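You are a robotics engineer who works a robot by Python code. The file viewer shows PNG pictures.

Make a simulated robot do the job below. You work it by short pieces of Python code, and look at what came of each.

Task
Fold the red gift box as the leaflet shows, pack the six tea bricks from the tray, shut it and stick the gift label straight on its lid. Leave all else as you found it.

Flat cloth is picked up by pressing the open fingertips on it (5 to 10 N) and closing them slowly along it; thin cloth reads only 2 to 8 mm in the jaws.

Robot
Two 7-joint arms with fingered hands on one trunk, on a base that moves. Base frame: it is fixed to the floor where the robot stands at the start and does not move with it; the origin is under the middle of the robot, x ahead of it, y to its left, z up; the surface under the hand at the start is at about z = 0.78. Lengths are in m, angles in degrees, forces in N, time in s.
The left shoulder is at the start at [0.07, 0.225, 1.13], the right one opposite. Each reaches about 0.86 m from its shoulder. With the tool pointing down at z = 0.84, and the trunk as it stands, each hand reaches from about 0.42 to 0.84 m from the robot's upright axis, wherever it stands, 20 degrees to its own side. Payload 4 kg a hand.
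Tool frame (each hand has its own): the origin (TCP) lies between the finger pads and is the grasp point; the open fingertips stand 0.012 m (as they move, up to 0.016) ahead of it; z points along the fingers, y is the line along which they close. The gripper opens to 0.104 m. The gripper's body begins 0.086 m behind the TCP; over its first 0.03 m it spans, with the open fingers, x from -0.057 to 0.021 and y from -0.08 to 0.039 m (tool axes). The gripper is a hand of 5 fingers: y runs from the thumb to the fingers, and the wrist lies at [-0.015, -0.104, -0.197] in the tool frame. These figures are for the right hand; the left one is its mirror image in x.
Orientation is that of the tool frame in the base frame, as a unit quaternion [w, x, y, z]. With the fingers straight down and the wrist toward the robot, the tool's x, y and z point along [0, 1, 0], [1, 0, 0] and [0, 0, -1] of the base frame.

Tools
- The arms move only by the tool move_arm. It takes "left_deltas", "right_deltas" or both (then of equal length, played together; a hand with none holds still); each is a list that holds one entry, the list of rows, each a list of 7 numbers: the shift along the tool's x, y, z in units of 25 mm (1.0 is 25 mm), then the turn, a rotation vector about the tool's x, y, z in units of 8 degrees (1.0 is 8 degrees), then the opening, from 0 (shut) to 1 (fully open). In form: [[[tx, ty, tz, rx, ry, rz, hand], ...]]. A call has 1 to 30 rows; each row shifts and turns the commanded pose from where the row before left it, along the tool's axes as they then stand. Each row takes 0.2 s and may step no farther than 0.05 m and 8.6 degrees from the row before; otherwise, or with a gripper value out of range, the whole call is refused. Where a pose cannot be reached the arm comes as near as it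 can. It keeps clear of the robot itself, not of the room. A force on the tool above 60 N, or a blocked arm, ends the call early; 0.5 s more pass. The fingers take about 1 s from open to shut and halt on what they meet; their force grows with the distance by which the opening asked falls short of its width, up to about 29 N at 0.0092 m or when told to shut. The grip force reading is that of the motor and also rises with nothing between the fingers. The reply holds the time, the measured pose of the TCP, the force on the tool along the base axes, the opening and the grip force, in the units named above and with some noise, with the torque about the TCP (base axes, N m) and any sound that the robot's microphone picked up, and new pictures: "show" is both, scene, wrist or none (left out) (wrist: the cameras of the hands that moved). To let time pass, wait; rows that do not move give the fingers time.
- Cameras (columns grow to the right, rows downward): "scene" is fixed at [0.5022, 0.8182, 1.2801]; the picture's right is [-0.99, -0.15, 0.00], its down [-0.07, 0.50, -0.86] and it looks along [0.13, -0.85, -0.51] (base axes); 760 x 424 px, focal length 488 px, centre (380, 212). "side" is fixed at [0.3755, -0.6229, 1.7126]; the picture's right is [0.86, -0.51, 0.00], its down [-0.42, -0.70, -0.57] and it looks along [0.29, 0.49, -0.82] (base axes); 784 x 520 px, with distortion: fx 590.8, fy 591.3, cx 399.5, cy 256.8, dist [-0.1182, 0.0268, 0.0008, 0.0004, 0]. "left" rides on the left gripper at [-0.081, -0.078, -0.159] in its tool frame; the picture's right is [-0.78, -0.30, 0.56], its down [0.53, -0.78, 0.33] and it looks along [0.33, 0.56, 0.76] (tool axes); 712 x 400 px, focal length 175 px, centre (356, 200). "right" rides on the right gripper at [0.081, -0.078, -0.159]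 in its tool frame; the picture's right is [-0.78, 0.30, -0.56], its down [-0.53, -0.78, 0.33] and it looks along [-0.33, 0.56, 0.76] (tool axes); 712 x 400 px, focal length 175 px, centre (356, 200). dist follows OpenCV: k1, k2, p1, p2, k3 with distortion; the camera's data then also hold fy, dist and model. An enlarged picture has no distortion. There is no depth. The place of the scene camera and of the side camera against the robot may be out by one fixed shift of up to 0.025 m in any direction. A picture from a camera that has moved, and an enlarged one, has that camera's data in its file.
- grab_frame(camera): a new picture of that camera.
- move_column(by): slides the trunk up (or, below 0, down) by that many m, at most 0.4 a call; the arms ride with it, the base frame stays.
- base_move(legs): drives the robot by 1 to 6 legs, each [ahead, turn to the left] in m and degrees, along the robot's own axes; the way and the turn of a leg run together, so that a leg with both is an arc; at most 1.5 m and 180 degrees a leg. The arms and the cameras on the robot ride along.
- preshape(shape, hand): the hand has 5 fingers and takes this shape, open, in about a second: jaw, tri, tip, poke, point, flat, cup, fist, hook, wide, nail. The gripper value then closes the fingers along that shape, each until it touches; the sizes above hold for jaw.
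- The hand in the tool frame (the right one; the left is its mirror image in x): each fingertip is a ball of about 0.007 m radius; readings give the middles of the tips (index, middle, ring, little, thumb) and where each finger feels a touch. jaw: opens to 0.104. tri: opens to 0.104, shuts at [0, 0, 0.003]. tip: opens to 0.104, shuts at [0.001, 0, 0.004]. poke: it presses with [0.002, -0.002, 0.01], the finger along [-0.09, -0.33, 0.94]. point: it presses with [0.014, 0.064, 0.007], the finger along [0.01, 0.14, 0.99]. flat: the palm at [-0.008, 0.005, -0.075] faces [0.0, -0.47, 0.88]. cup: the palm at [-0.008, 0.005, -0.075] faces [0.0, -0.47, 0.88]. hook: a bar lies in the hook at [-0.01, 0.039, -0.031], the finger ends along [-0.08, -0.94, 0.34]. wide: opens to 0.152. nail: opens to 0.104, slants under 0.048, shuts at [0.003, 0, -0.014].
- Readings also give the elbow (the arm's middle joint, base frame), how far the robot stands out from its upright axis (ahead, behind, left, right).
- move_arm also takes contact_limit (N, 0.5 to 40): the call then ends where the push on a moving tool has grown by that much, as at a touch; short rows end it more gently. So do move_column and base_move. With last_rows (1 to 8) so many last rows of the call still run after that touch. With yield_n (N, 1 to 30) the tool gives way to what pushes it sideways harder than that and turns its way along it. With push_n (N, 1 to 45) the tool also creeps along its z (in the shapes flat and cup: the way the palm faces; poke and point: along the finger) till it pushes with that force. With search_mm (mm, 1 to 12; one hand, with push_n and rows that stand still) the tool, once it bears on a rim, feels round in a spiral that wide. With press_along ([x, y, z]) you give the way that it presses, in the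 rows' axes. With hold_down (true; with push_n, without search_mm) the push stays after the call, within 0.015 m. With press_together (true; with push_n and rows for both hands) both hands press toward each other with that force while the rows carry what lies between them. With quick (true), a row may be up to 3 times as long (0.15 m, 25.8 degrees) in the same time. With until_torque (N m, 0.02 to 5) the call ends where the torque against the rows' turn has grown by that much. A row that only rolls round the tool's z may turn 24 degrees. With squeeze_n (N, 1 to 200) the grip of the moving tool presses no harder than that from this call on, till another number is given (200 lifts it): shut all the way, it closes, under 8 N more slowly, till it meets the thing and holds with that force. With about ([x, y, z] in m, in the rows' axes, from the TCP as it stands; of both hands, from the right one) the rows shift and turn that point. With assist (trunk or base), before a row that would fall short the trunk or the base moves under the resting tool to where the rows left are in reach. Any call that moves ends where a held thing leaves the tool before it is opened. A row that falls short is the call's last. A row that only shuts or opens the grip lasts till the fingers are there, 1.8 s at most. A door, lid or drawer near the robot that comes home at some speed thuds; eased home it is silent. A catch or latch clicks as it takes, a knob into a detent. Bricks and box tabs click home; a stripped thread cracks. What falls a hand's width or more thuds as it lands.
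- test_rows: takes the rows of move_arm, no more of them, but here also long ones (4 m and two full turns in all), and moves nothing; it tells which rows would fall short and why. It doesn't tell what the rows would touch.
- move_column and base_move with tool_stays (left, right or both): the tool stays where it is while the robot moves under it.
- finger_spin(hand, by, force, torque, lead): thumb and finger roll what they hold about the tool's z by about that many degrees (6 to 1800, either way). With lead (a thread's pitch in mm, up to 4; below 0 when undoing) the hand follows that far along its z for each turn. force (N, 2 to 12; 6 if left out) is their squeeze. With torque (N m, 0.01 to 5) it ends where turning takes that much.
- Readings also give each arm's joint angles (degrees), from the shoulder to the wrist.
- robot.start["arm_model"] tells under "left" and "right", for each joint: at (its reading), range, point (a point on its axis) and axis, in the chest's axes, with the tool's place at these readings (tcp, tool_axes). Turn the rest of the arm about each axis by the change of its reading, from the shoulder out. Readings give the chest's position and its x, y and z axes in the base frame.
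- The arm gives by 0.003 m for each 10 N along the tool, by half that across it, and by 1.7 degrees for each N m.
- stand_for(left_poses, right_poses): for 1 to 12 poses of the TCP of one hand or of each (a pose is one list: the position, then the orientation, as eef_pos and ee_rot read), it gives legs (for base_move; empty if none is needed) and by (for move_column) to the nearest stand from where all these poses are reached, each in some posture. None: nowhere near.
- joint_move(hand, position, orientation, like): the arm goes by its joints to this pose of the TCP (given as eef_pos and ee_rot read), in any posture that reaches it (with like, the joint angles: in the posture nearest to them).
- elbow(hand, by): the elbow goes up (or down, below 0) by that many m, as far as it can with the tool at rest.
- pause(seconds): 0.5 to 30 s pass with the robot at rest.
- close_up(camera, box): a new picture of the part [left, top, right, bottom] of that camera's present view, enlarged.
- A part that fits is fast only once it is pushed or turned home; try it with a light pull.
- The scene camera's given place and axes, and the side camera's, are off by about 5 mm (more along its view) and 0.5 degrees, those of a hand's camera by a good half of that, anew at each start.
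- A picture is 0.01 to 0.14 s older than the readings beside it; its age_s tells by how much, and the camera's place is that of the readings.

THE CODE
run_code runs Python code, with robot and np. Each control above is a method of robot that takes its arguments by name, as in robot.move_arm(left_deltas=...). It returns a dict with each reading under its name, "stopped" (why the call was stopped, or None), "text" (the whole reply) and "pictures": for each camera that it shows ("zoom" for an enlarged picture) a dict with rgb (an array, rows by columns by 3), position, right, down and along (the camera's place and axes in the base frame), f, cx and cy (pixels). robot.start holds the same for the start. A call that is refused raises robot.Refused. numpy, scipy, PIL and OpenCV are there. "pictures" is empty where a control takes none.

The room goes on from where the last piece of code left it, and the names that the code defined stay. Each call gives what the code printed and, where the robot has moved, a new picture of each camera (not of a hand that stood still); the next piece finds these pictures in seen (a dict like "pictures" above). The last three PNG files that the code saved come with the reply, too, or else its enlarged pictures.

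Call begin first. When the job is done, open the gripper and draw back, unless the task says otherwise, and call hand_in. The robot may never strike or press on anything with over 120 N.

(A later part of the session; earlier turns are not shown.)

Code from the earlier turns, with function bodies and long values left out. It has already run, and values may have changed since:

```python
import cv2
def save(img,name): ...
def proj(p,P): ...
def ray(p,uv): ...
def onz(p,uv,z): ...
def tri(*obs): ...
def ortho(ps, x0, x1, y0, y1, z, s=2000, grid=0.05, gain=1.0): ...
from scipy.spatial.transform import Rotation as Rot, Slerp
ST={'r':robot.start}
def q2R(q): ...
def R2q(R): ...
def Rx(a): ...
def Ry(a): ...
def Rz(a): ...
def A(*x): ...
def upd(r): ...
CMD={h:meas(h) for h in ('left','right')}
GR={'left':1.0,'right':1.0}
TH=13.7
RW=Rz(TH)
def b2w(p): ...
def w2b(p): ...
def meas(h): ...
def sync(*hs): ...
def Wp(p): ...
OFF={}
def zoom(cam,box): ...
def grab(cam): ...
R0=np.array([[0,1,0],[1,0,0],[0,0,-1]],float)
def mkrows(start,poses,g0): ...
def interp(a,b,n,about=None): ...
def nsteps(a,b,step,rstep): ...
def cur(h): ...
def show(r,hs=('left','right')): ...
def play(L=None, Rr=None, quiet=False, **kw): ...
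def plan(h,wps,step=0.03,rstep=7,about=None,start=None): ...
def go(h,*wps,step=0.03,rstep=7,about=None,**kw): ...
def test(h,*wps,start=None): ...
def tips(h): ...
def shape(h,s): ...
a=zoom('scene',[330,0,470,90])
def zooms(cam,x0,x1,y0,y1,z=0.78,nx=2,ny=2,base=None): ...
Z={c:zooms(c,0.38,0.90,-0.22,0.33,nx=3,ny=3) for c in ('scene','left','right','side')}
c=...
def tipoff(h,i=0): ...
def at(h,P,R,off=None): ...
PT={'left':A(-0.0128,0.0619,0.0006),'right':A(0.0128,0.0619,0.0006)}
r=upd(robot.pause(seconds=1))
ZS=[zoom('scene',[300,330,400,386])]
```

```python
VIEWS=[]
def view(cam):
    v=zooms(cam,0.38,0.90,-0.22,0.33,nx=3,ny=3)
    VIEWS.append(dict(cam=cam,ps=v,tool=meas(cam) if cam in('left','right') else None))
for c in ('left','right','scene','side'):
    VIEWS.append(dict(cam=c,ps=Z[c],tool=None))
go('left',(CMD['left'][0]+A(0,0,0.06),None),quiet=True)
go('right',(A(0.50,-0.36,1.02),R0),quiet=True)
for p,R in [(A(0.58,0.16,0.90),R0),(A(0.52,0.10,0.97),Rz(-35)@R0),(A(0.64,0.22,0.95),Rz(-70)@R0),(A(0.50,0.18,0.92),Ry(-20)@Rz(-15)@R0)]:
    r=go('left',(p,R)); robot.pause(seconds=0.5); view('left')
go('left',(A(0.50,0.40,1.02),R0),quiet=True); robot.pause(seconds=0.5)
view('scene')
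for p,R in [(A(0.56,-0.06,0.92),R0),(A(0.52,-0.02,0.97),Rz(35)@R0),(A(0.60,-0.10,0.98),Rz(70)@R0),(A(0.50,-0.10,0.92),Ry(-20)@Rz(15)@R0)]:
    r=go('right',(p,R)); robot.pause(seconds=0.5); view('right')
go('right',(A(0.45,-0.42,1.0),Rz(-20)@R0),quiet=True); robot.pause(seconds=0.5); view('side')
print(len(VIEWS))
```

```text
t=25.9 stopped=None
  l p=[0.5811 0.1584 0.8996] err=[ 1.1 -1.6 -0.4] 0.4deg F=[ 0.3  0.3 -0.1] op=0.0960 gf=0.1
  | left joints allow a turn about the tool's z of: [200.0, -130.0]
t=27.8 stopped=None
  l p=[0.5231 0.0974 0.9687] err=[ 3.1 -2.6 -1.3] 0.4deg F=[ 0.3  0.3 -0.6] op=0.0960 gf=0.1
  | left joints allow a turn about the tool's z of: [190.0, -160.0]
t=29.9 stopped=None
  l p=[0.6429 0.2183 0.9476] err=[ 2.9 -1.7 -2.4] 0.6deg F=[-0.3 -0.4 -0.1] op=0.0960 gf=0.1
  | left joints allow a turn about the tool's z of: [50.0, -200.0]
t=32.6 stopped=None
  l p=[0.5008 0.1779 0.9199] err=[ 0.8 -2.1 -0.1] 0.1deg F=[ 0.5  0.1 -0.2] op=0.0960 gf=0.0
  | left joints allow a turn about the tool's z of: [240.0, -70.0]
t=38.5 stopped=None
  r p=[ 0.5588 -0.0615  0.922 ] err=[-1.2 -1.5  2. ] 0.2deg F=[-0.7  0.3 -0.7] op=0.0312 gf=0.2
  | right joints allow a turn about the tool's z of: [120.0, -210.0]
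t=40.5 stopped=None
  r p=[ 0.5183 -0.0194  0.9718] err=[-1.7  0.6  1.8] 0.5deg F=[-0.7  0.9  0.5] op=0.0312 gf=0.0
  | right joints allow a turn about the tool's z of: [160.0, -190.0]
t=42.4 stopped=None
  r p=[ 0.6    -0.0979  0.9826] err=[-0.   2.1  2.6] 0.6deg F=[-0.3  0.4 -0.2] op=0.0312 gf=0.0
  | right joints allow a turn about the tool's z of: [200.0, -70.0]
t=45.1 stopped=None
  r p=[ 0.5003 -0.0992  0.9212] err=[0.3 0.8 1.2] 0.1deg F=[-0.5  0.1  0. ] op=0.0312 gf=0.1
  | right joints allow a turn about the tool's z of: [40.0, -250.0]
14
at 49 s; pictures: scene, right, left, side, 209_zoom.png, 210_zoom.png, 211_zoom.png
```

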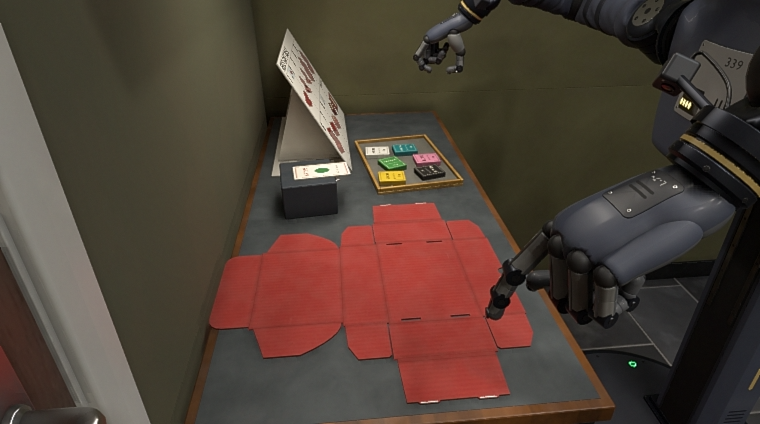

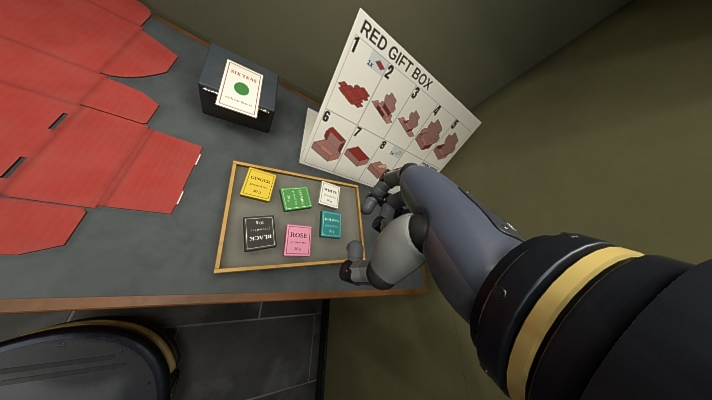

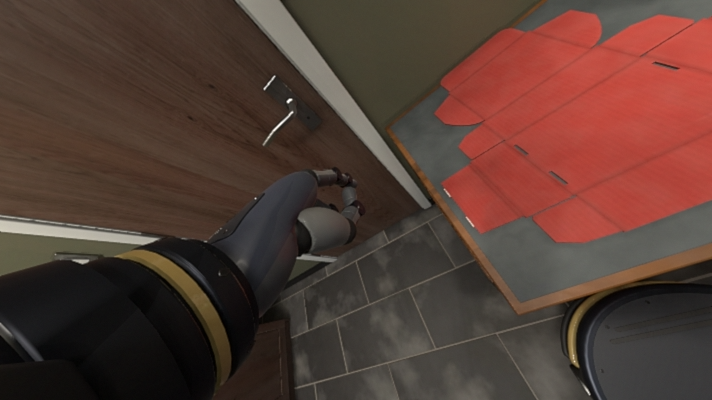

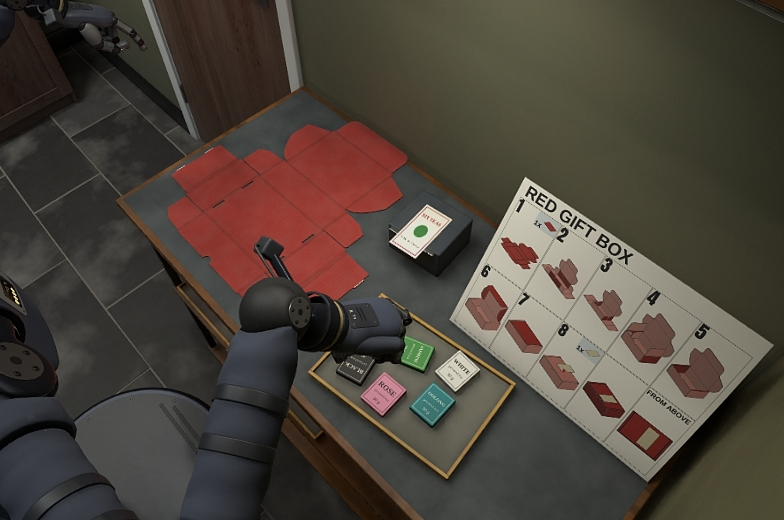

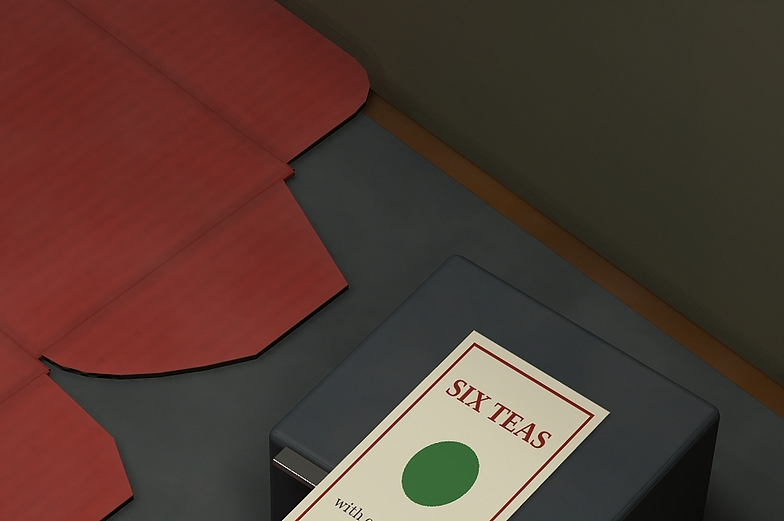

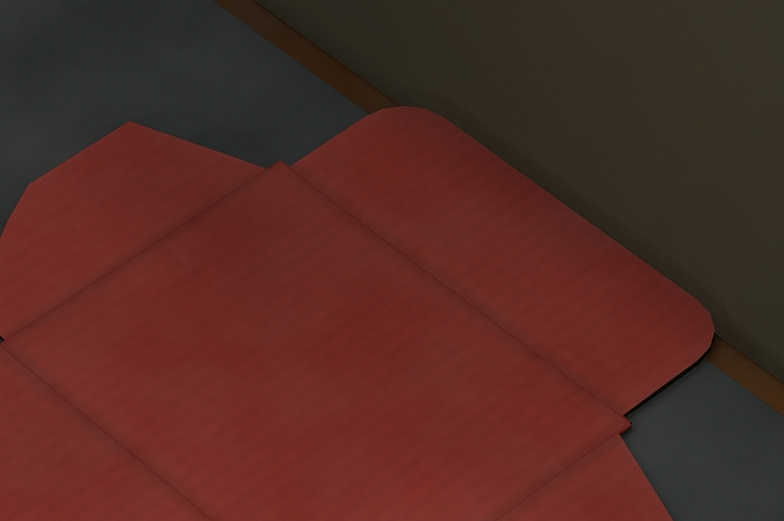

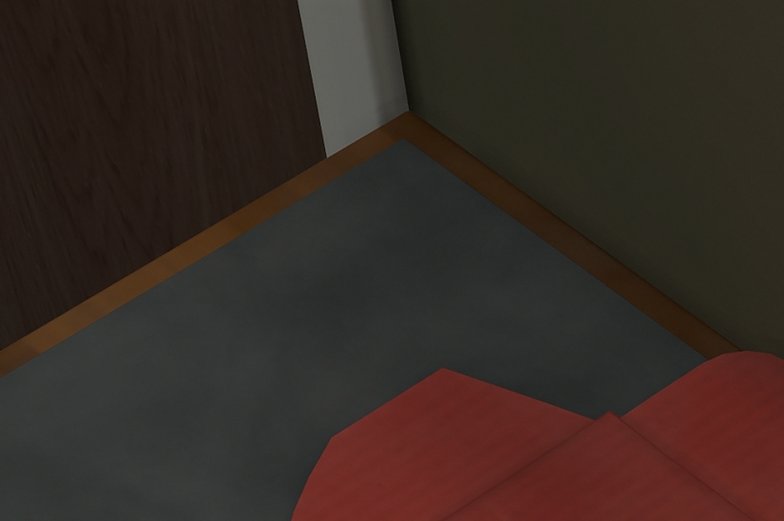

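```python
from scipy.optimize import least_squares
X0,X1,Y0,Y1,SS=0.36,0.94,-0.28,0.34,2000
def red(im):
    f=im.astype(np.float32); s=f.sum(2)+30
    return np.clip(((f[...,0]-f[...,1])/s-0.05)/0.25,0,1)
ORT=[ortho(v['ps'],X0,X1,Y0,Y1,0.782,s=SS,grid=0) for v in VIEWS]
RED=[cv2.GaussianBlur(red(o),(0,0),1.5) for o in ORT]
ref=len(VIEWS)-1
# feature guesses in the side view's ortho (its own coordinates)
cx,cy=0.538,0.027
fe=[]
for s in (1,-1):
    fe+=[(0.038,0.1025*s),(-0.038,0.1025*s),(-0.12,0.17*s),(-0.072,0.172*s),(0.072,0.172*s),(0.125,0.168*s),(0.066,0.247*s),(-0.066,0.247*s),(0.14,0.102*s),(0.25,0.154*s),(0.275,0.096*s),(0.33,0.085*s)]
fe+=[(-0.133,0)]
obs=[]
hw=28
for k,(a,b) in enumerate(fe):
    u=int((Y1-(cy+b))*SS); v=int((X1-(cx+a))*SS)
    T=RED[ref][v-hw:v+hw+1,u-hw:u+hw+1]
    for i,im in enumerate(RED):
        sr=65
        u0=max(u-hw-sr,0);v0=max(v-hw-sr,0)
        S=im[v0:v+hw+sr+1,u0:u+hw+sr+1]
        m=cv2.matchTemplate(S,T,cv2.TM_CCOEFF_NORMED); _,mx,_,(a_,b_)=cv2.minMaxLoc(m)
        if mx<0.93 or a_ in(0,m.shape[1]-1) or b_ in (0,m.shape[0]-1): continue
        du=0.5*(m[b_,a_-1]-m[b_,a_+1])/(m[b_,a_-1]-2*m[b_,a_]+m[b_,a_+1]); dv=0.5*(m[b_-1,a_]-m[b_+1,a_])/(m[b_-1,a_]-2*m[b_,a_]+m[b_+1,a_])
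        uu,vv=u0+a_+hw+du,v0+b_+hw+dv
        if ORT[i][int(vv)-hw:int(vv)+hw,int(uu)-hw:int(uu)+hw].sum(2).min()==0: continue
        obs.append((i,k,A(X1-vv/SS,Y1-uu/SS,0.782)))
print(len(obs),[sum(o[0]==i for o in obs) for i in range(len(VIEWS))])
cams=['left','right','scene','side']
def camR(p): return np.stack([p['right'],p['down'],p['along']],1)
OI=np.array([o[0] for o in obs]);OK=np.array([o[1] for o in obs])
Cp=np.array([VIEWS[i]['ps'][0]['position'] for i in OI]);CR=np.array([camR(VIEWS[i]['ps'][0]) for i in OI]);CI=np.array([cams.index(VIEWS[i]['cam']) for i in OI])
dl=np.einsum('nji,nj->ni',CR,np.array([o[2] for o in obs])-Cp)
def res(x):
    c=x[:24].reshape(4,6);F=x[24:].reshape(-1,2)
    dR=Rot.from_rotvec(c[:,3:]).as_matrix()
    o=Cp+np.einsum('nij,nj->ni',CR,c[CI,:3]); d=np.einsum('nij,njk,nk->ni',CR,dR[CI],dl)
    P=o+d*((0.782-o[:,2])/d[:,2])[:,None]
    pri=np.concatenate([c[:2,:3].ravel()/0.003,c[:2,3:].ravel()/0.005,c[2:,:3].ravel()/0.02,c[2:,3:].ravel()/0.009])
    return np.concatenate([((P[:,:2]-F[OK])/0.001).ravel(),pri])
x0=np.concatenate([np.zeros(24),np.array([(0.555+a,0.033+b) for a,b in fe]).ravel()])
sol=least_squares(res,x0,loss='soft_l1')
c=sol.x[:24].reshape(4,6); print(c[:,:3]*1000,np.degrees(c[:,3:]))
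rr=res(sol.x)[:2*len(obs)].reshape(-1,2)
for i in range(len(VIEWS)): print(i,VIEWS[i]['cam'],np.median(rr[OI==i],0).round(2),np.median(np.abs(rr[OI==i])).round(2))
CAL={cams[i]:(c[i,:3].copy(),Rot.from_rotvec(c[i,3:]).as_matrix()) for i in range(4)}
def corr(q,cam):
    q=dict(q);R=camR(q);t,dR=CAL[cam]; q['position']=q['position']+R@t; R=R@dR
    q['right'],q['down'],q['along']=R[:,0],R[:,1],R[:,2]; return q
def Wp(p):
    q=dict(p)
    for k in ('position','right','down','along'): q[k]=b2w(p[k])
    return corr(q,p['_cam'])
REF=ortho([corr(p,'side') for p in VIEWS[-1]['ps']],0.38,0.92,-0.25,0.33,0.782,s=2500,gain=1.5,grid=0.02)
save(REF,'a.png')
```

```text
254 [18, 14, 19, 19, 18, 19, 20, 20, 20, 18, 18, 18, 17, 16]
[[ 0.6309 -1.6448 -1.5594]
 [-1.104   3.5961  4.709 ]
 [ 0.0668 -6.8358 -1.3122]
 [53.1704  6.4481 42.9668]] [[-0.3669  0.1108 -0.0256]
 [-0.0057 -0.3878 -0.2178]
 [ 0.1983 -0.2705  0.3516]
 [ 0.3875 -2.9622  0.9309]]
0 left [-0.15 -0.37] 0.88
1 right [ 0.61 -0.65] 0.79
2 scene [-0.22  0.24] 0.7
3 side [0.   2.28] 12.56
4 left [1.13 0.89] 1.19
5 left [-2.32 -0.28] 2.5
6 left [-0.07  0.89] 1.1
7 left [0.16 0.2 ] 1.85
8 scene [-0.17 -0.04] 0.78
9 right [0.62 0.31] 0.61
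10 right [-0.04 -0.08] 0.55
11 right [-0.33  0.15] 0.57
12 right [-0.22 -1.86] 1.3
13 side [ 1.18 -0.63] 6.97
at 49 s; pictures: a.png
```

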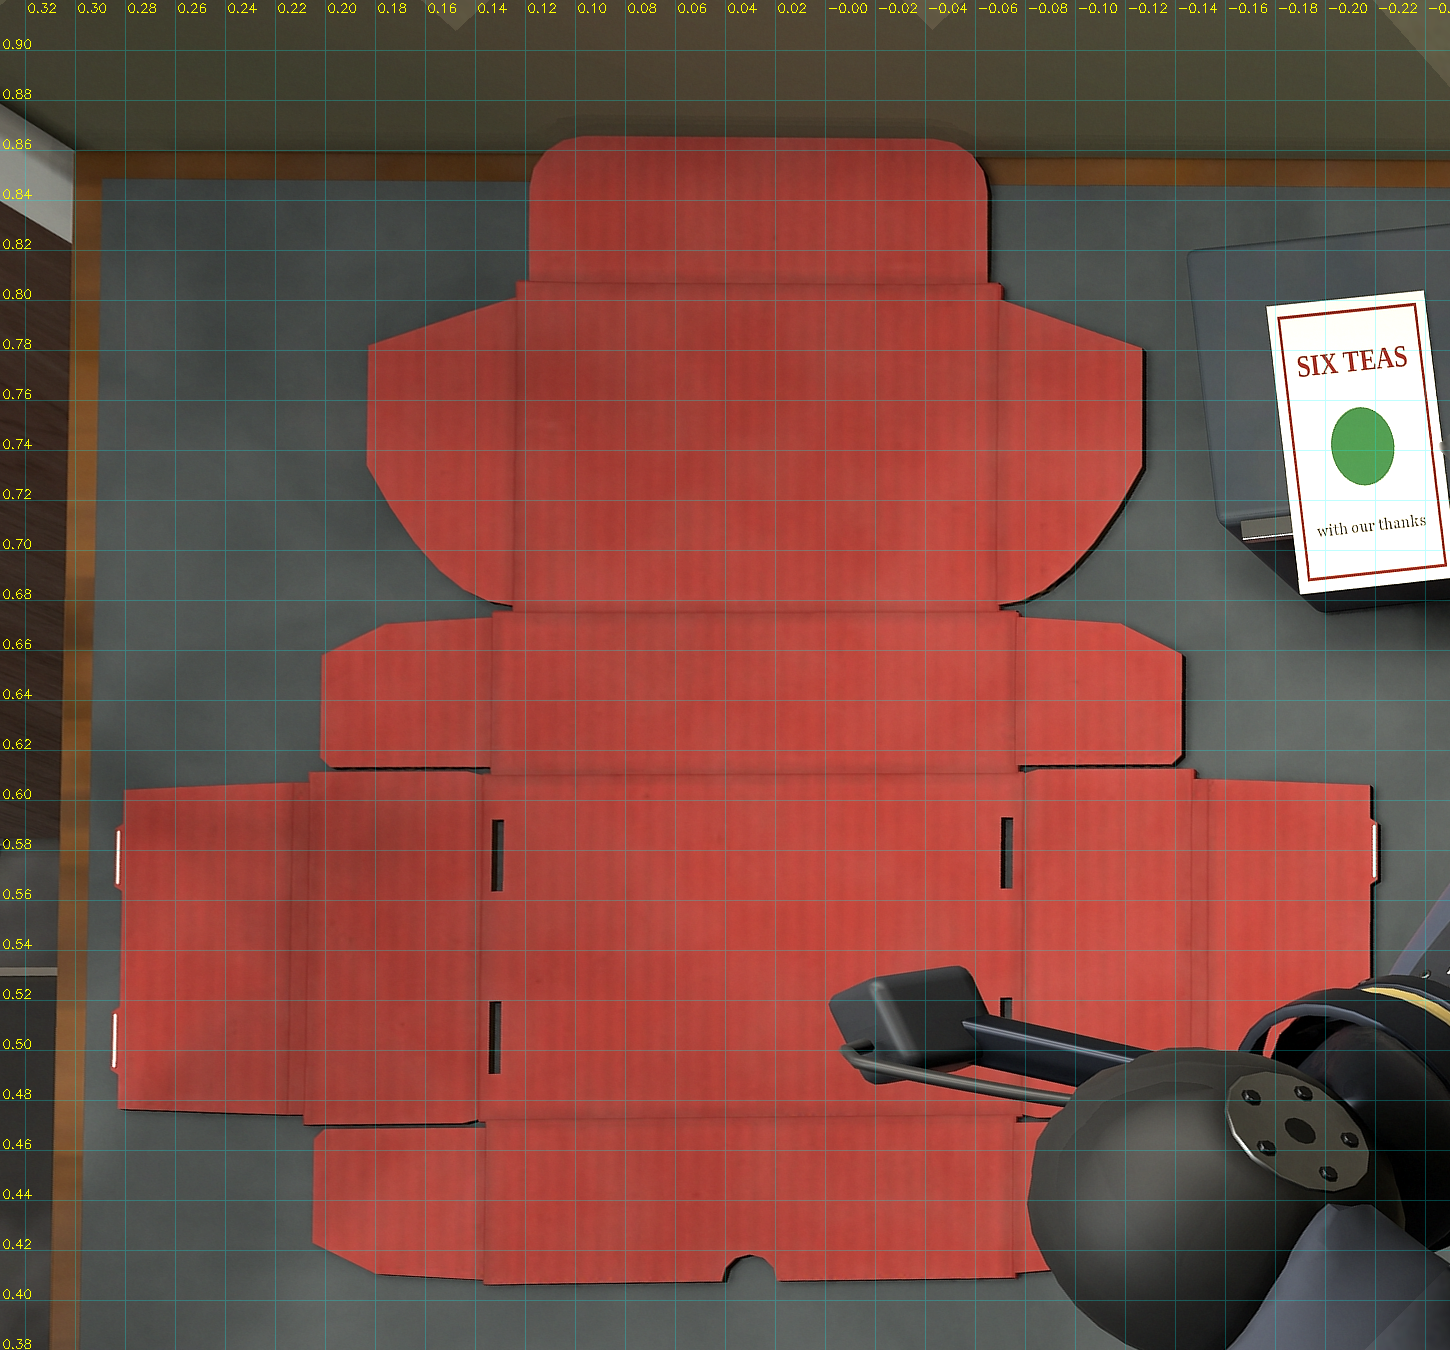

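```python
for i in (3,13,2,0,1):
    print(i,[(o[1],tuple(((o[2][:2]-A(cx+fe[o[1]][0],cy+fe[o[1]][1]))*1000).round(0).astype(int).tolist())) for o in obs if o[0]==i])
```

```text
3 [(0, (26, -22)), (2, (30, 18)), (3, (1, 0)), (4, (30, 4)), (5, (-27, -32)), (7, (-26, -14)), (8, (-8, 20)), (9, (1, 0)), (10, (15, 15)), (11, (28, 24)), (12, (-24, 10)), (13, (32, -12)), (16, (18, -19)), (17, (14, -18)), (18, (19, 21)), (21, (30, 21)), (22, (18, -18)), (23, (30, -17)), (24, (-26, 21))]
13 [(0, (0, 0)), (2, (-29, -6)), (3, (0, 0)), (5, (27, -17)), (6, (16, -9)), (7, (0, 0)), (8, (0, 0)), (9, (30, -28)), (10, (7, 25)), (11, (29, 25)), (17, (24, 3)), (18, (18, -2)), (21, (22, -1)), (22, (1, 0)), (23, (31, -14)), (24, (1, 0))]
2 [(0, (12, 20)), (1, (14, 19)), (2, (-6, 28)), (3, (-30, 31)), (4, (12, 19)), (6, (12, 17)), (7, (-8, -3)), (8, (11, 22)), (9, (28, 21)), (10, (9, 23)), (12, (13, 24)), (16, (13, 26)), (17, (31, -24)), (18, (14, 7)), (20, (11, 26)), (21, (-7, 7)), (22, (25, 8)), (23, (8, 26)), (24, (15, 19))]
0 [(0, (16, 8)), (1, (16, 7)), (2, (-10, 6)), (3, (16, 7)), (5, (-20, 28)), (7, (-5, -13)), (8, (17, 9)), (9, (18, 9)), (10, (18, 10)), (11, (18, 10)), (12, (17, 7)), (16, (18, 7)), (17, (0, -15)), (20, (18, 8)), (21, (19, 8)), (22, (28, -17)), (23, (-26, -24)), (24, (16, 6))]
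1 [(0, (21, 11)), (4, (22, 12)), (5, (23, 13)), (8, (23, 12)), (9, (27, 13)), (10, (28, 12)), (11, (29, 13)), (12, (21, 6)), (16, (21, 5)), (17, (23, 5)), (18, (21, 4)), (20, (23, 6)), (21, (27, 6)), (22, (27, 8))]
at 49 s; pictures: none, as the robot has not moved
```

```python
ref=2
RB=[cv2.GaussianBlur(np.clip((red(o)-0.3)/0.3,0,1),(0,0),2.0) for o in ORT]
msk=np.zeros(RB[0].shape,np.uint8); msk[40:-40,40:-40]=255
pts=cv2.goodFeaturesToTrack(RB[ref],45,0.03,35,mask=msk,blockSize=15)[:,0].astype(int)
obs=[];hw=22
for i,im in enumerate(RB):
    M=[];sr=60
    imp=cv2.copyMakeBorder(im,100,100,100,100,cv2.BORDER_CONSTANT,value=0)
    for (u,v) in pts:
        T=RB[ref][v-hw:v+hw+1,u-hw:u+hw+1]
        S=imp[100+v-hw-sr:100+v+hw+sr+1,100+u-hw-sr:100+u+hw+sr+1]
        M.append(np.nan_to_num(cv2.matchTemplate(S,T,cv2.TM_CCOEFF_NORMED)))
    tot=sum(cv2.dilate(np.clip(m,0,1)**8,np.ones((13,13))) for m in M); _,_,_,(ga,gb)=cv2.minMaxLoc(cv2.GaussianBlur(tot,(0,0),3))
    for k,m in enumerate(M):
        mm=np.full_like(m,-1); s=18; mm[max(gb-s,1):min(gb+s,119),max(ga-s,1):min(ga+s,119)]=m[max(gb-s,1):min(gb+s,119),max(ga-s,1):min(ga+s,119)]
        _,mx,_,(a_,b_)=cv2.minMaxLoc(mm)
        if mx<0.95 or m[b_-1:b_+2,a_-1:a_+2].max()>mx: continue
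        du=0.5*(m[b_,a_-1]-m[b_,a_+1])/(m[b_,a_-1]-2*m[b_,a_]+m[b_,a_+1]-1e-9); dv=0.5*(m[b_-1,a_]-m[b_+1,a_])/(m[b_-1,a_]-2*m[b_,a_]+m[b_+1,a_]-1e-9)
        uu,vv=pts[k][0]+a_-sr+du,pts[k][1]+b_-sr+dv
        sub=ORT[i][max(int(vv)-hw,0):int(vv)+hw,max(int(uu)-hw,0):int(uu)+hw]
        if sub.size==0 or sub.sum(2).min()==0: continue
        obs.append((i,k,A(X1-vv/SS,Y1-uu/SS,0.782)))
print(len(pts),[sum(o[0]==i for o in obs) for i in range(len(VIEWS))])
OI=np.array([o[0] for o in obs]);OK=np.array([o[1] for o in obs])
Cp=np.array([VIEWS[i]['ps'][0]['position'] for i in OI]);CR=np.array([camR(VIEWS[i]['ps'][0]) for i in OI]);CI=np.array([cams.index(VIEWS[i]['cam']) for i in OI])
dl=np.einsum('nji,nj->ni',CR,np.array([o[2] for o in obs])-Cp)
x0=np.concatenate([np.zeros(24),np.array([(X1-v/SS,Y1-u/SS) for u,v in pts]).ravel()])
sol=least_squares(res,x0,loss='soft_l1',x_scale=0.001)
c=sol.x[:24].reshape(4,6); print(c[:,:3]*1000,np.degrees(c[:,3:]))
rr=res(sol.x)[:2*len(obs)].reshape(-1,2)
for i in range(len(VIEWS)): print(i,VIEWS[i]['cam'],np.median(rr[OI==i],0).round(2),np.median(np.abs(rr[OI==i])).round(2))
CAL={cams[i]:(c[i,:3].copy(),Rot.from_rotvec(c[i,3:]).as_matrix()) for i in range(4)}
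REF=ortho([corr(p,'side') for p in VIEWS[-1]['ps']],0.38,0.92,-0.25,0.33,0.782,s=2500,gain=1.5,grid=0.02)
save(REF,'a.png')
```

```text
45 [24, 15, 37, 12, 24, 26, 29, 28, 29, 12, 16, 17, 13, 19]
[[  1.2055   0.266   -4.4116]
 [ -0.4321  -0.0803   0.9982]
 [ -4.4242 -10.5878 -10.0859]
 [  2.656   -5.3497  -5.0636]] [[-0.0093 -0.1995  0.0308]
 [-0.4838 -0.236  -0.4187]
 [ 0.0352 -0.0041  0.3202]
 [ 0.2827  0.2971 -0.0985]]
0 left [-0.36 -0.75] 0.61
1 right [ 0.33 -0.47] 0.48
2 scene [ 0. -0.] 0.11
3 side [-0.06 -0.03] 0.19
4 left [0.75 1.01] 0.87
5 left [-1.11  0.1 ] 0.61
6 left [ 0.3  -0.25] 0.29
7 left [ 0.02 -0.11] 0.35
8 scene [0.02 0.02] 0.14
9 right [0.16 1.37] 0.64
10 right [0.06 0.07] 0.32
11 right [0.03 0.12] 0.23
12 right [-0.29 -0.87] 0.54
13 side [-0.02 -0.01] 0.14
at 49 s; pictures: a.png
```

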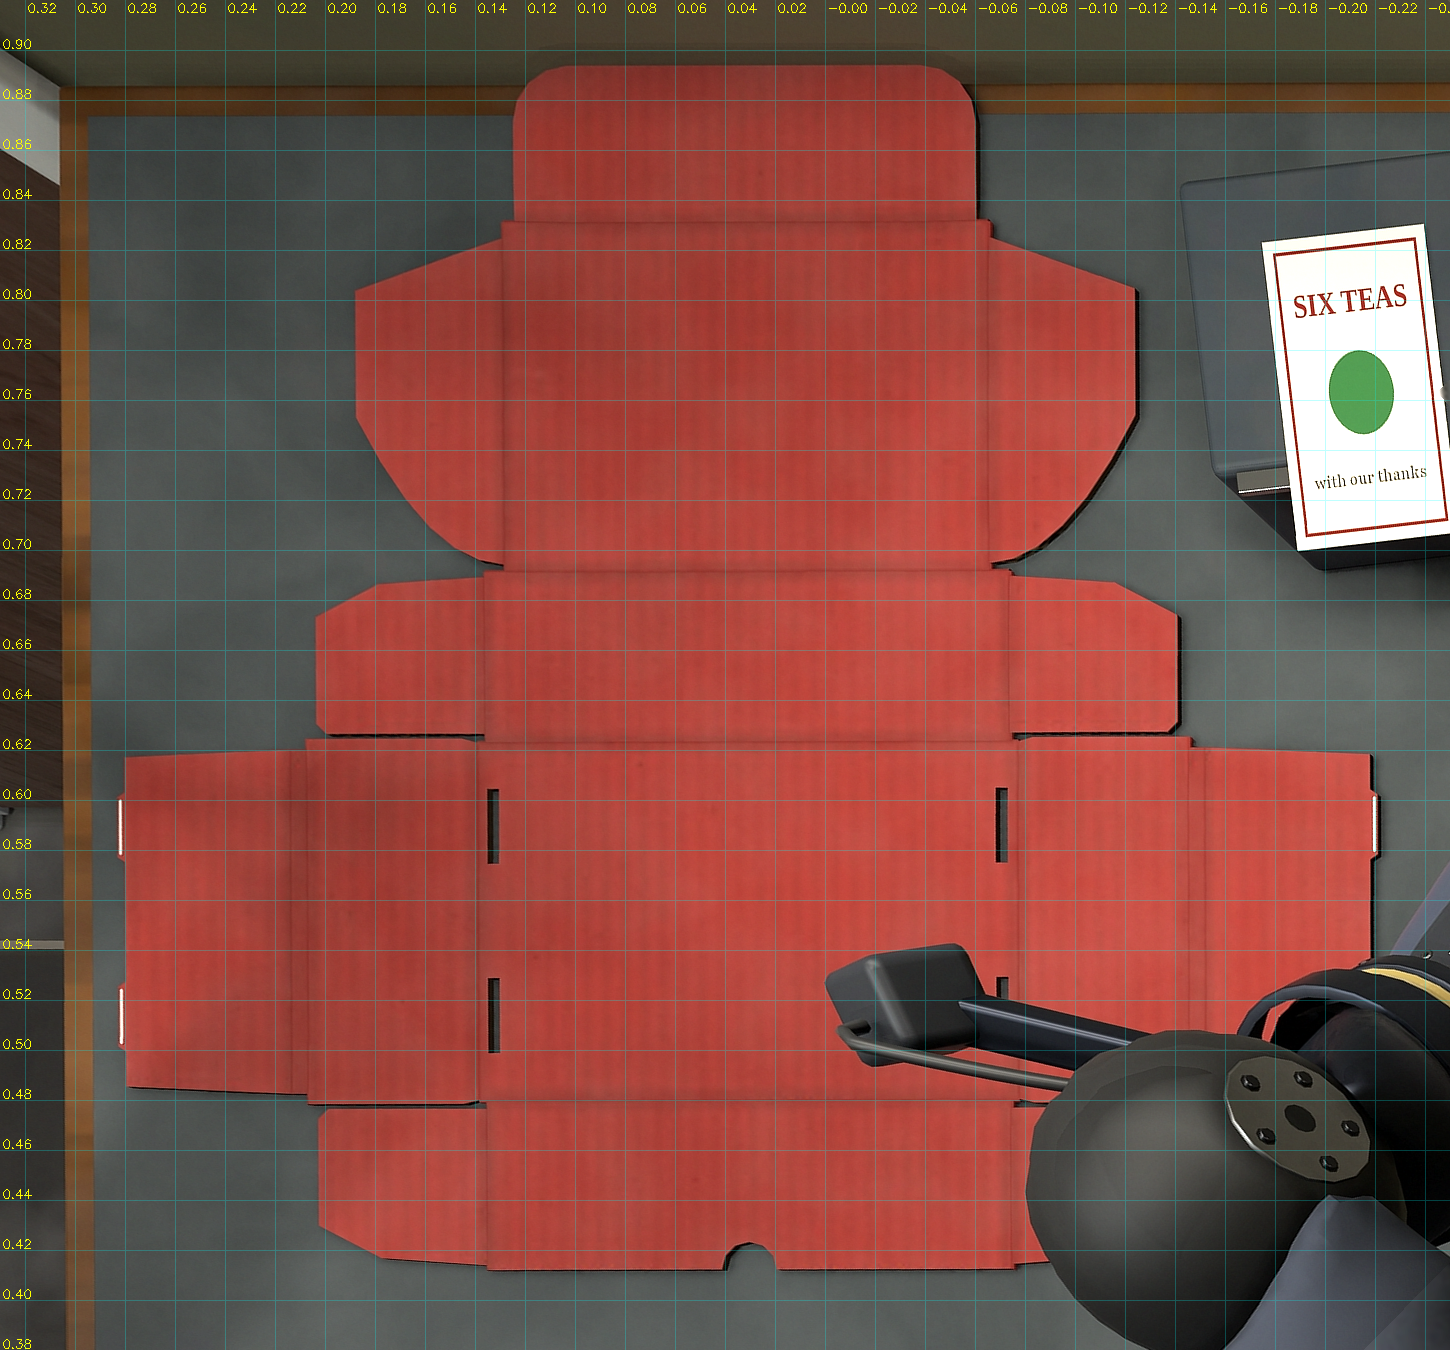

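```python
BX=dict(x=0.5516,y=0.0306,yaw=0.1,z=0.781,F=0,B=0,FL=0,FR=0,BL=0,BR=0,SL=0,SR=0,RL=0,RR=0,IL=0,IR=0,LID=0,T=0,WL=0,WR=0)
HD,HW,HF,HB,HS=0.0716,0.1082,0.068,0.0688,0.0684
def T4(R=np.eye(3),t=(0,0,0)):
    M=np.eye(4);M[:3,:3]=R;M[:3,3]=t;return M
def child(M,org,dirdeg,ang): # local x = away from the crease, z = inner face normal
    return M@T4(Rz(dirdeg),(org[0],org[1],0))@T4(Ry(-ang))
def frames(b=None):
    b=b or BX; M={}
    M['base']=T4(Rz(b['yaw'])@Ry(b.get('pitch',0))@Rx(b.get('roll',0)),(b['x'],b['y'],b['z']))
    M['F']=child(M['base'],(-HD,0),180,b['F']); M['B']=child(M['base'],(HD,0),0,b['B'])
    M['FL']=child(M['F'],(0,-0.105),-90,b['FL']); M['FR']=child(M['F'],(0,0.105),90,b['FR'])
    M['BL']=child(M['B'],(0,0.105),90,b['BL']); M['BR']=child(M['B'],(0,-0.105),-90,b['BR'])
    for s,k in ((1,'L'),(-1,'R')):
        M['S'+k]=child(M['base'],(0,s*HW),90*s,b['S'+k]); M['R'+k]=child(M['S'+k],(HS,0),0,b['R'+k]); M['I'+k]=child(M['R'+k],(0.006,0),0,b['I'+k])
    M['LID']=child(M['B'],(HB,0),0,b['LID']); M['T']=child(M['LID'],(0.1396,0),0,b['T'])
    M['WL']=child(M['LID'],(0,0.0974),90,b['WL']); M['WR']=child(M['LID'],(0,-0.0974),-90,b['WR'])
    return M
def sym(h): return h+[(a,-c) for a,c in h[::-1]]
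ear=[(0,0.003),(0.064,0.003),(0.0676,0.007),(0.0676,0.050),(0.043,0.063),(0,0.066)]
wing=[(0,0.002),(0.010,0.004),(0.020,0.009),(0.030,0.017),(0.040,0.030),(0.050,0.044),(0.0595,0.061),(0.0595,0.112),(0,0.133)]
neg=lambda P:[(a,-c) for a,c in P]
inner=sym([(0,0.068),(0.0664,0.066),(0.0664,0.052),(0.070,0.050),(0.070,0.026),(0.0664,0.024)])
POLY={'base':[(-HD,-HW),(HD,-HW),(HD,HW),(-HD,HW)],'F':sym([(0,0.105),(HF,0.105),(HF,0.011),(0.060,0.008),(0.057,0)]),'B':sym([(0,0.105),(HB,0.105)]),
 'FL':ear,'FR':neg(ear),'BL':neg(ear),'BR':ear,'SL':sym([(0,0.073),(HS,0.073)]),'SR':sym([(0,0.073),(HS,0.073)]),'RL':sym([(0,0.068),(0.006,0.068)]),'RR':sym([(0,0.068),(0.006,0.068)]),'IL':inner,'IR':inner,
 'LID':sym([(0,0.0974),(0.1396,0.0974)]),'T':sym([(0,0.0925),(0.040,0.0925),(0.050,0.089),(0.058,0.081),(0.0624,0.070)]),'WL':neg(wing),'WR':wing}
def PP(k,a,c,n=0,b=None): return (frames(b)[k]@A(a,c,n,1))[:3]
def polys(b=None):
    M=frames(b); return {k:(np.array([[a,c,0,1] for a,c in P])@M[k].T)[:,:3] for k,P in POLY.items()}
def overlay(p,b=None,gain=1.3,pts=(),only=None):
    im=np.clip(p['rgb']*gain,0,255).astype(np.uint8).copy(); ov=im.copy()
    for k,P in polys(b).items():
        if only and k not in only: continue
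        if ((P-p['position'])@p['along']).min()<0.02: continue
        cv2.polylines(ov,[np.int32(proj(p,P)*16)],True,(0,255,255),1,cv2.LINE_AA,4)
    for q in pts:
        u,v=proj(p,q)[0]; cv2.circle(ov,(int(u),int(v)),3,(255,255,0),1)
    return cv2.addWeighted(im,0.4,ov,0.6,0)
BASEP={}
def zat(cam,P,rad):
    b=grab(cam) if cam in('left','right') or cam not in BASEP else BASEP[cam]; BASEP[cam]=b
    P=np.array(P,float);u,v=proj(b,P)[0]; h,w=b['rgb'].shape[:2]
    d=(P-b['position'])@b['along']; rv=max(rad*b['f']/d,h/12); ru=rv*w/h
    ru=min(ru,w/2);rv=min(rv,h/2); u=np.clip(u,ru,w-ru);v=np.clip(v,rv,h-rv)
    return zoom(cam,[u-ru,v-rv,u+ru,v+rv])
def stack(ims):
    w=max(i.shape[1] for i in ims); return np.vstack([np.pad(i,((0,2),(0,w-i.shape[1]),(0,0))) for i in ims])
def br(p,g=1.4): return np.clip(p['rgb']*g,0,255).astype(np.uint8)
shape('left','tip')
r=go('left',(A(0.54,0.20,0.92),Rz(-60)@R0,0.6))
print(ST['r']['left_fingertips'])
print(test('left',(A(0.535,0.085,0.793),Rz(-80)@R0,0.6)))
print(test('right',(A(0.43,-0.04,0.775),Rz(0)@R0,0.35)))
save(overlay(zat('side',(0.62,0.03,0.78),0.25)),'a.png')
```

```text
t=52.1 stopped=None
  l p=[0.5415 0.1978 0.9183] err=[ 1.5 -2.2 -1.7] 0.7deg F=[-1.3  0.  -0.3] op=0.0530 gf=0.0
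  | left joints allow a turn about the tool's z of: [150.0, -180.0]
[[0.0, 0.0326, 0.0045], [0.0089, -0.0039, -0.048], [0.0248, -0.0069, -0.0563], [0.036, -0.0077, -0.0636], [-0.0005, -0.0331, 0.0028]]
every row is in reach
left fingertips at the last pose, as now bent (base frame): [[0.515, 0.175, 0.788], [0.508, 0.215, 0.839], [0.521, 0.224, 0.847], [0.531, 0.23, 0.854], [0.486, 0.241, 0.789]]
every row is in reach
right fingertips at the last pose, as now bent (base frame): [[0.448, 0.07, 0.79], [0.426, 0.054, 0.823], [0.426, 0.037, 0.831], [0.426, 0.026, 0.837], [0.403, 0.058, 0.791]]
at 52 s; pictures: scene, left, side, a.png
```

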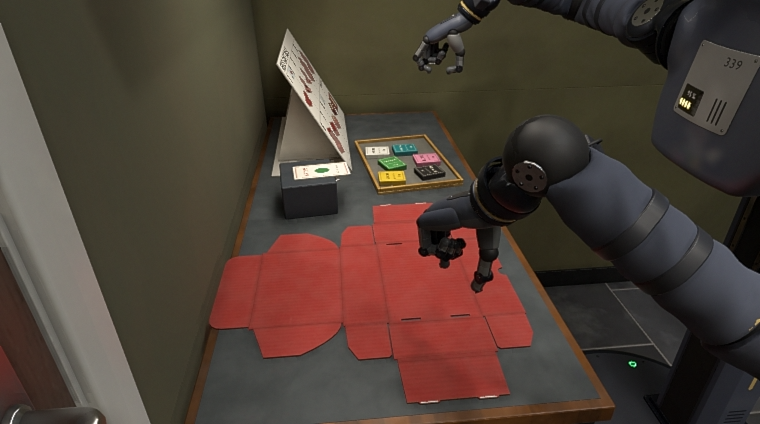

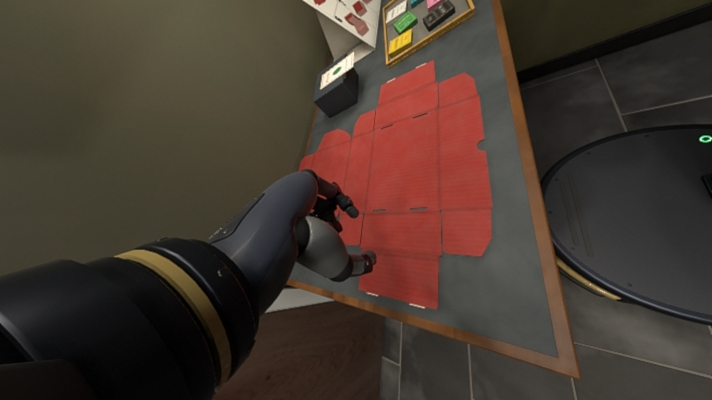

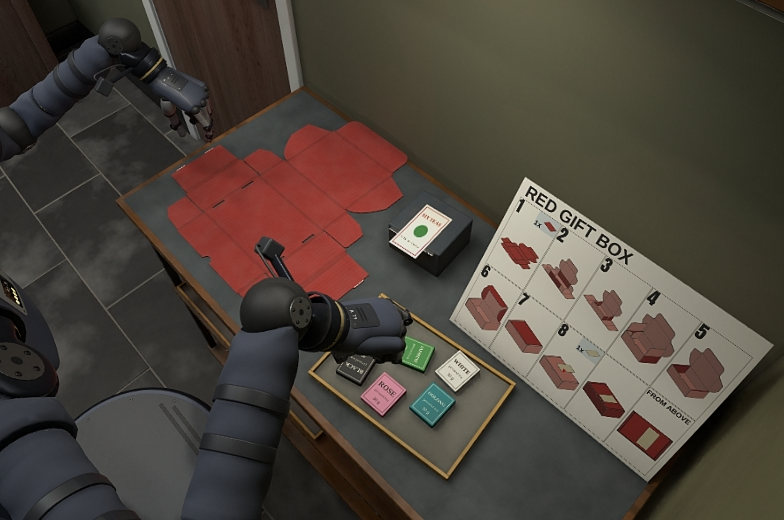

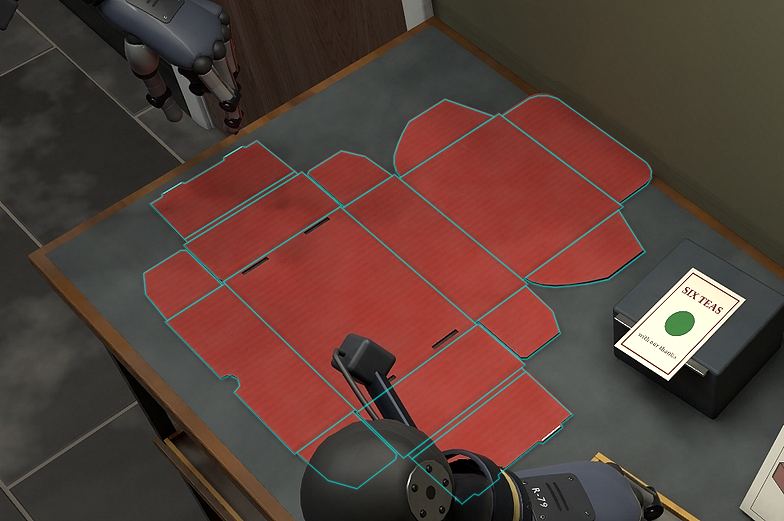

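```python
def still(h,n): return [cur(h)]*n
def press(h,f,n=8,hold=True,**kw):
    ps=still(h,n); return play(ps if h=='left' else None,ps if h=='right' else None,push_n=f,hold_down=hold,**kw) if hold else play(ps if h=='left' else None,ps if h=='right' else None,push_n=f,**kw)
RL=Rz(-75)@R0@Rx(1.5)
go('left',(A(0.545,0.092,0.81),RL,0.6),quiet=True)
go('left',(A(0.545,0.092,0.788),),step=0.003,contact_limit=2,quiet=True)
press('left',8)
print(tips('left')[[0,4]])
RR=R0@Rx(-5)
print((RR@A(0,0.025,-0.014))[2],(RR@A(0,-0.025,-0.015))[2])
go('right',(A(0.43,-0.15,0.90),RR,0.35),(A(0.425,-0.035,0.83),),quiet=True)
th=tipoff('right',4); print(th)
go('right',(at('right',(0.397,-0.035,0.80),RR,th),))
print(tips('right')[[0,4]])
save(stack([overlay(zat('right',(0.41,-0.035,0.785),0.05)),br(zat('left',(0.41,-0.035,0.785),0.05))]),'a.png')
```

```text
t=55.6 stopped=stopped in row 7 (left hand): the force on the tool changed by as much as was asked; the commanded pose now lies on the row's line, as far along as the tool got
  l p=[0.5458 0.091  0.7962] err=[ 0.8 -1.   8.2] 0.3deg F=[ 1.1 -0.6  0.6] op=0.0616 gf=0.1
  | left_touch: [[-0.0032, 0.0418, 0.0122], -, -, -, -]
  | left joints allow a turn about the tool's z of: [140.0, -120.0]
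  | stopped in row 7 (left hand): the force on the tool changed by as much as was asked; the commanded pose now lies on the row's line, as far along as the tool got
t=57.5 stopped=None
  l p=[0.5458 0.0909 0.796 ] err=[-0.  -0.1 -0.2] 0.9deg F=[-1.3  2.   8.1] op=0.0651 gf=0.0
  | left_mean force: [-0.83, 0.46, 6.61]
  | left_still pressing with: 8
  | left_touch: [[-0.0031, 0.0421, 0.0121], -, -, -, -]
  | right_mean force: [0.13, 0.08, 0.3]
  | left joints allow a turn about the tool's z of: [140.0, -130.0]
[[0.5552 0.0549 0.7903]
 [0.5357 0.129  0.7935]]
0.016125619341975893 0.01276402690268473
[ 0.002  -0.0248 -0.015 ]
t=62.5 stopped=None
  r p=[ 0.4218 -0.0358  0.789 ] err=[-1.2  1.2  1.8] 0.3deg F=[-0.4  0.1  0.1] op=0.0363 gf=0.0
  | left_still pressing with: 8
  | left_touch: [[-0.0025, 0.0419, 0.012], -, -, -, -]
  | right joints allow a turn about the tool's z of: [20.0, -270.0]
[[ 0.447  -0.0334  0.8048]
 [ 0.3958 -0.034   0.8017]]
at 62 s; pictures: scene, right, left, side, a.png
```

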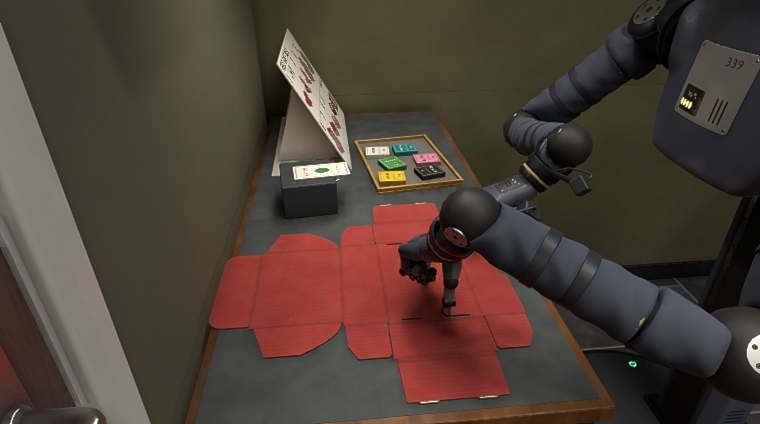

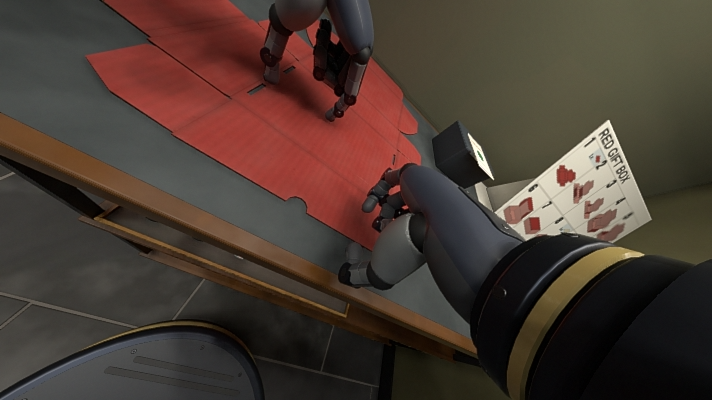

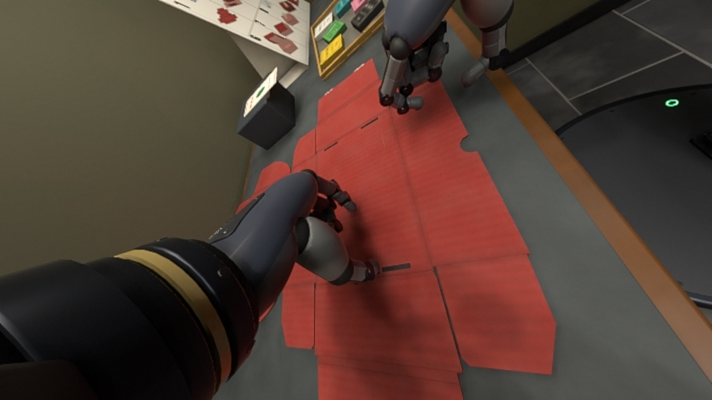

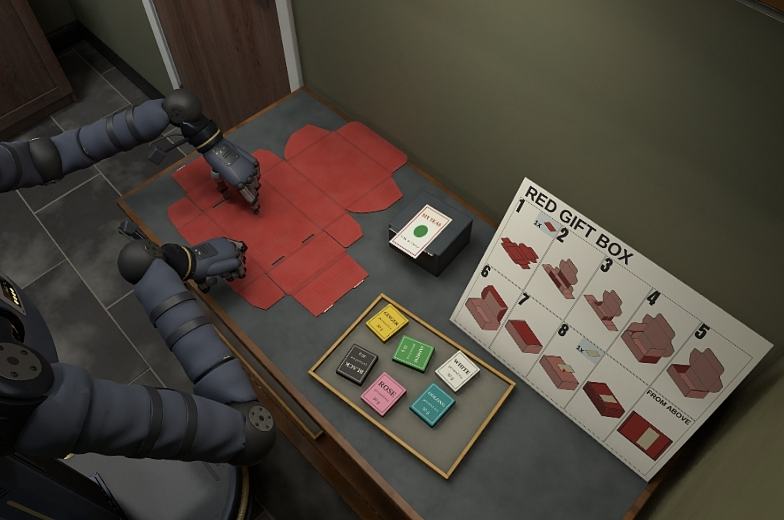

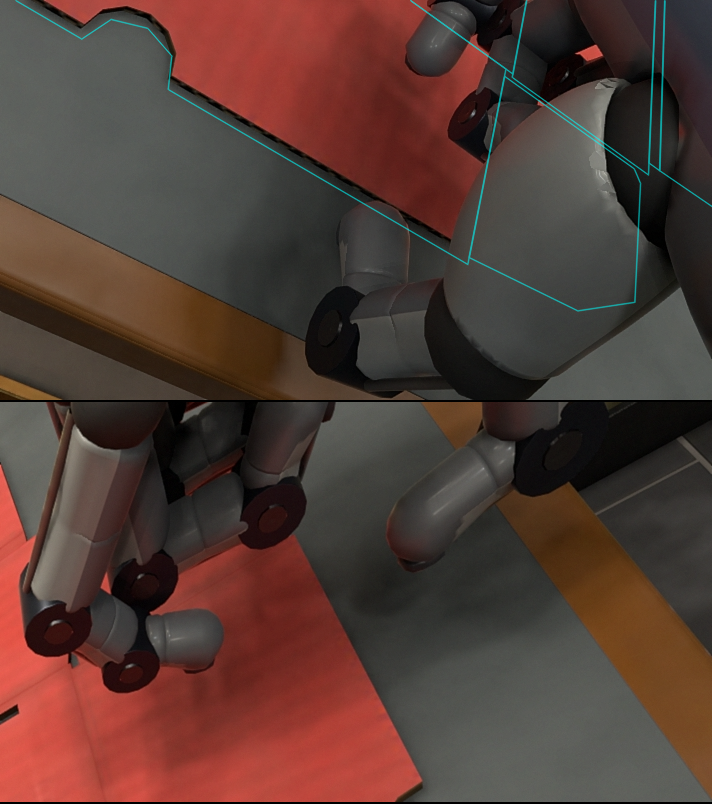

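```python
ix=tipoff('left',0); P=CMD['left'][0]+CMD['left'][1]@ix
RL=Rz(-75)@R0@Rx(-2.5)
go('left',(at('left',P,RL,ix),RL),quiet=True); press('left',9)
go('right',(at('right',(0.399,-0.035,0.784),RR,th),),step=0.002,contact_limit=1.5)
r=press('right',3,hold=False); print(tips('right')[[0,4]])
ims=[br(zat('left',(0.41,-0.035,0.785),0.03))]
for k in range(3):
    r=go('right',(CMD['right'][0]+A(0.005,0,0),),step=0.001,push_n=3); print(tips('right')[[0,4]])
    if k>0: ims.append(br(zat('left',(0.41,-0.035,0.785),0.03)))
save(stack(ims),'a.png')
```

```text
t=64.9 stopped=None
  l p=[0.5462 0.0903 0.7965] err=[ 0.6 -0.8  2.8] 1.3deg F=[0.6 0.1 8.3] op=0.0629 gf=0.1
  | left_mean force: [0.91, 0.21, 9.7]
  | left_still pressing with: 9
  | left_touch: [-, -, -, -, [-0.0034, -0.0435, 0.0112]]
  | right_mean force: [-0.05, 0.18, -0.01]
  | left joints allow a turn about the tool's z of: [140.0, -130.0]
t=67.3 stopped=stopped in row 9 (right hand): the force on the tool changed by as much as was asked; the commanded pose now lies on the row's line, as far along as the tool got
  r p=[ 0.4255 -0.0357  0.7759] err=[0.4 1.3 4.7] 0.3deg F=[-0.2  0.6  1. ] op=0.0363 gf=0.0
  | left_still pressing with: 9
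  | left_touch: [-, -, -, -, [-0.0043, -0.0428, 0.0108]]
  | right joints allow a turn about the tool's z of: [40.0, -260.0]
  | stopped in row 9 (right hand): the force on the tool changed by as much as was asked; the commanded pose now lies on the row's line, as far along as the tool got
t=69.1 stopped=None
  r p=[ 0.4255 -0.0356  0.7755] err=[ 0.   0.1 -0.4] 0.1deg F=[-0.8  0.1  1.6] op=0.0364 gf=0.1
  | left_mean force: [1.52, 1.66, 8.54]
  | left_still pressing with: 9
  | left_touch: [-, -, -, -, [-0.0033, -0.0437, 0.0105]]
  | right_mean force: [-0.67, -0.02, 2.87]
  | right_touch: [-, -, -, -, [-0.0024, -0.0282, -0.0066]]
  | right joints allow a turn about the tool's z of: [40.0, -260.0]
[[ 0.4507 -0.0333  0.7913]
 [ 0.3979 -0.035   0.788 ]]
t=70.4 stopped=None
  r p=[ 0.4295 -0.0367  0.7751] err=[-0.9 -1.1 -0.4] 0.2deg F=[-1.8 -0.8  3.3] op=0.0362 gf=0.1
  | left_still pressing with: 9
  | left_touch: [-, -, -, -, [-0.0041, -0.0431, 0.0121]]
  | right_touch: [-, -, -, -, [-0.002, -0.0282, -0.0072]]
  | right joints allow a turn about the tool's z of: [40.0, -260.0]
[[ 0.4548 -0.0343  0.7909]
 [ 0.4023 -0.0353  0.7874]]
t=71.8 stopped=None
  r p=[ 0.434  -0.0375  0.7748] err=[-0.6 -0.9 -0.3] 0.0deg F=[-1.6  0.2  4.7] op=0.0370 gf=0.2
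  | left_still pressing with: 9
  | left_touch: [-, -, -, -, [-0.0044, -0.0429, 0.0111]]
  | right_touch: [-, -, -, -, [-0.0015, -0.0283, -0.0064]]
  | right joints allow a turn about the tool's z of: [40.0, -260.0]
[[ 0.4578 -0.035   0.7905]
 [ 0.4063 -0.036   0.7871]]
t=73.2 stopped=None
  r p=[ 0.438 -0.037  0.775] err=[-1.   0.6  0.2] 0.0deg F=[-2.1 -0.5  1.1] op=0.0369 gf=0.1
  | left_still pressing with: 9
  | left_touch: [-, -, -, -, [-0.0035, -0.0425, 0.0109]]
  | right_touch: [-, -, -, -, [-0.0016, -0.0231, -0.0064]]
  | right joints allow a turn about the tool's z of: [30.0, -260.0]
[[ 0.4628 -0.0344  0.7909]
 [ 0.4103 -0.0354  0.7873]]
at 73 s; pictures: scene, right, side, a.png
```

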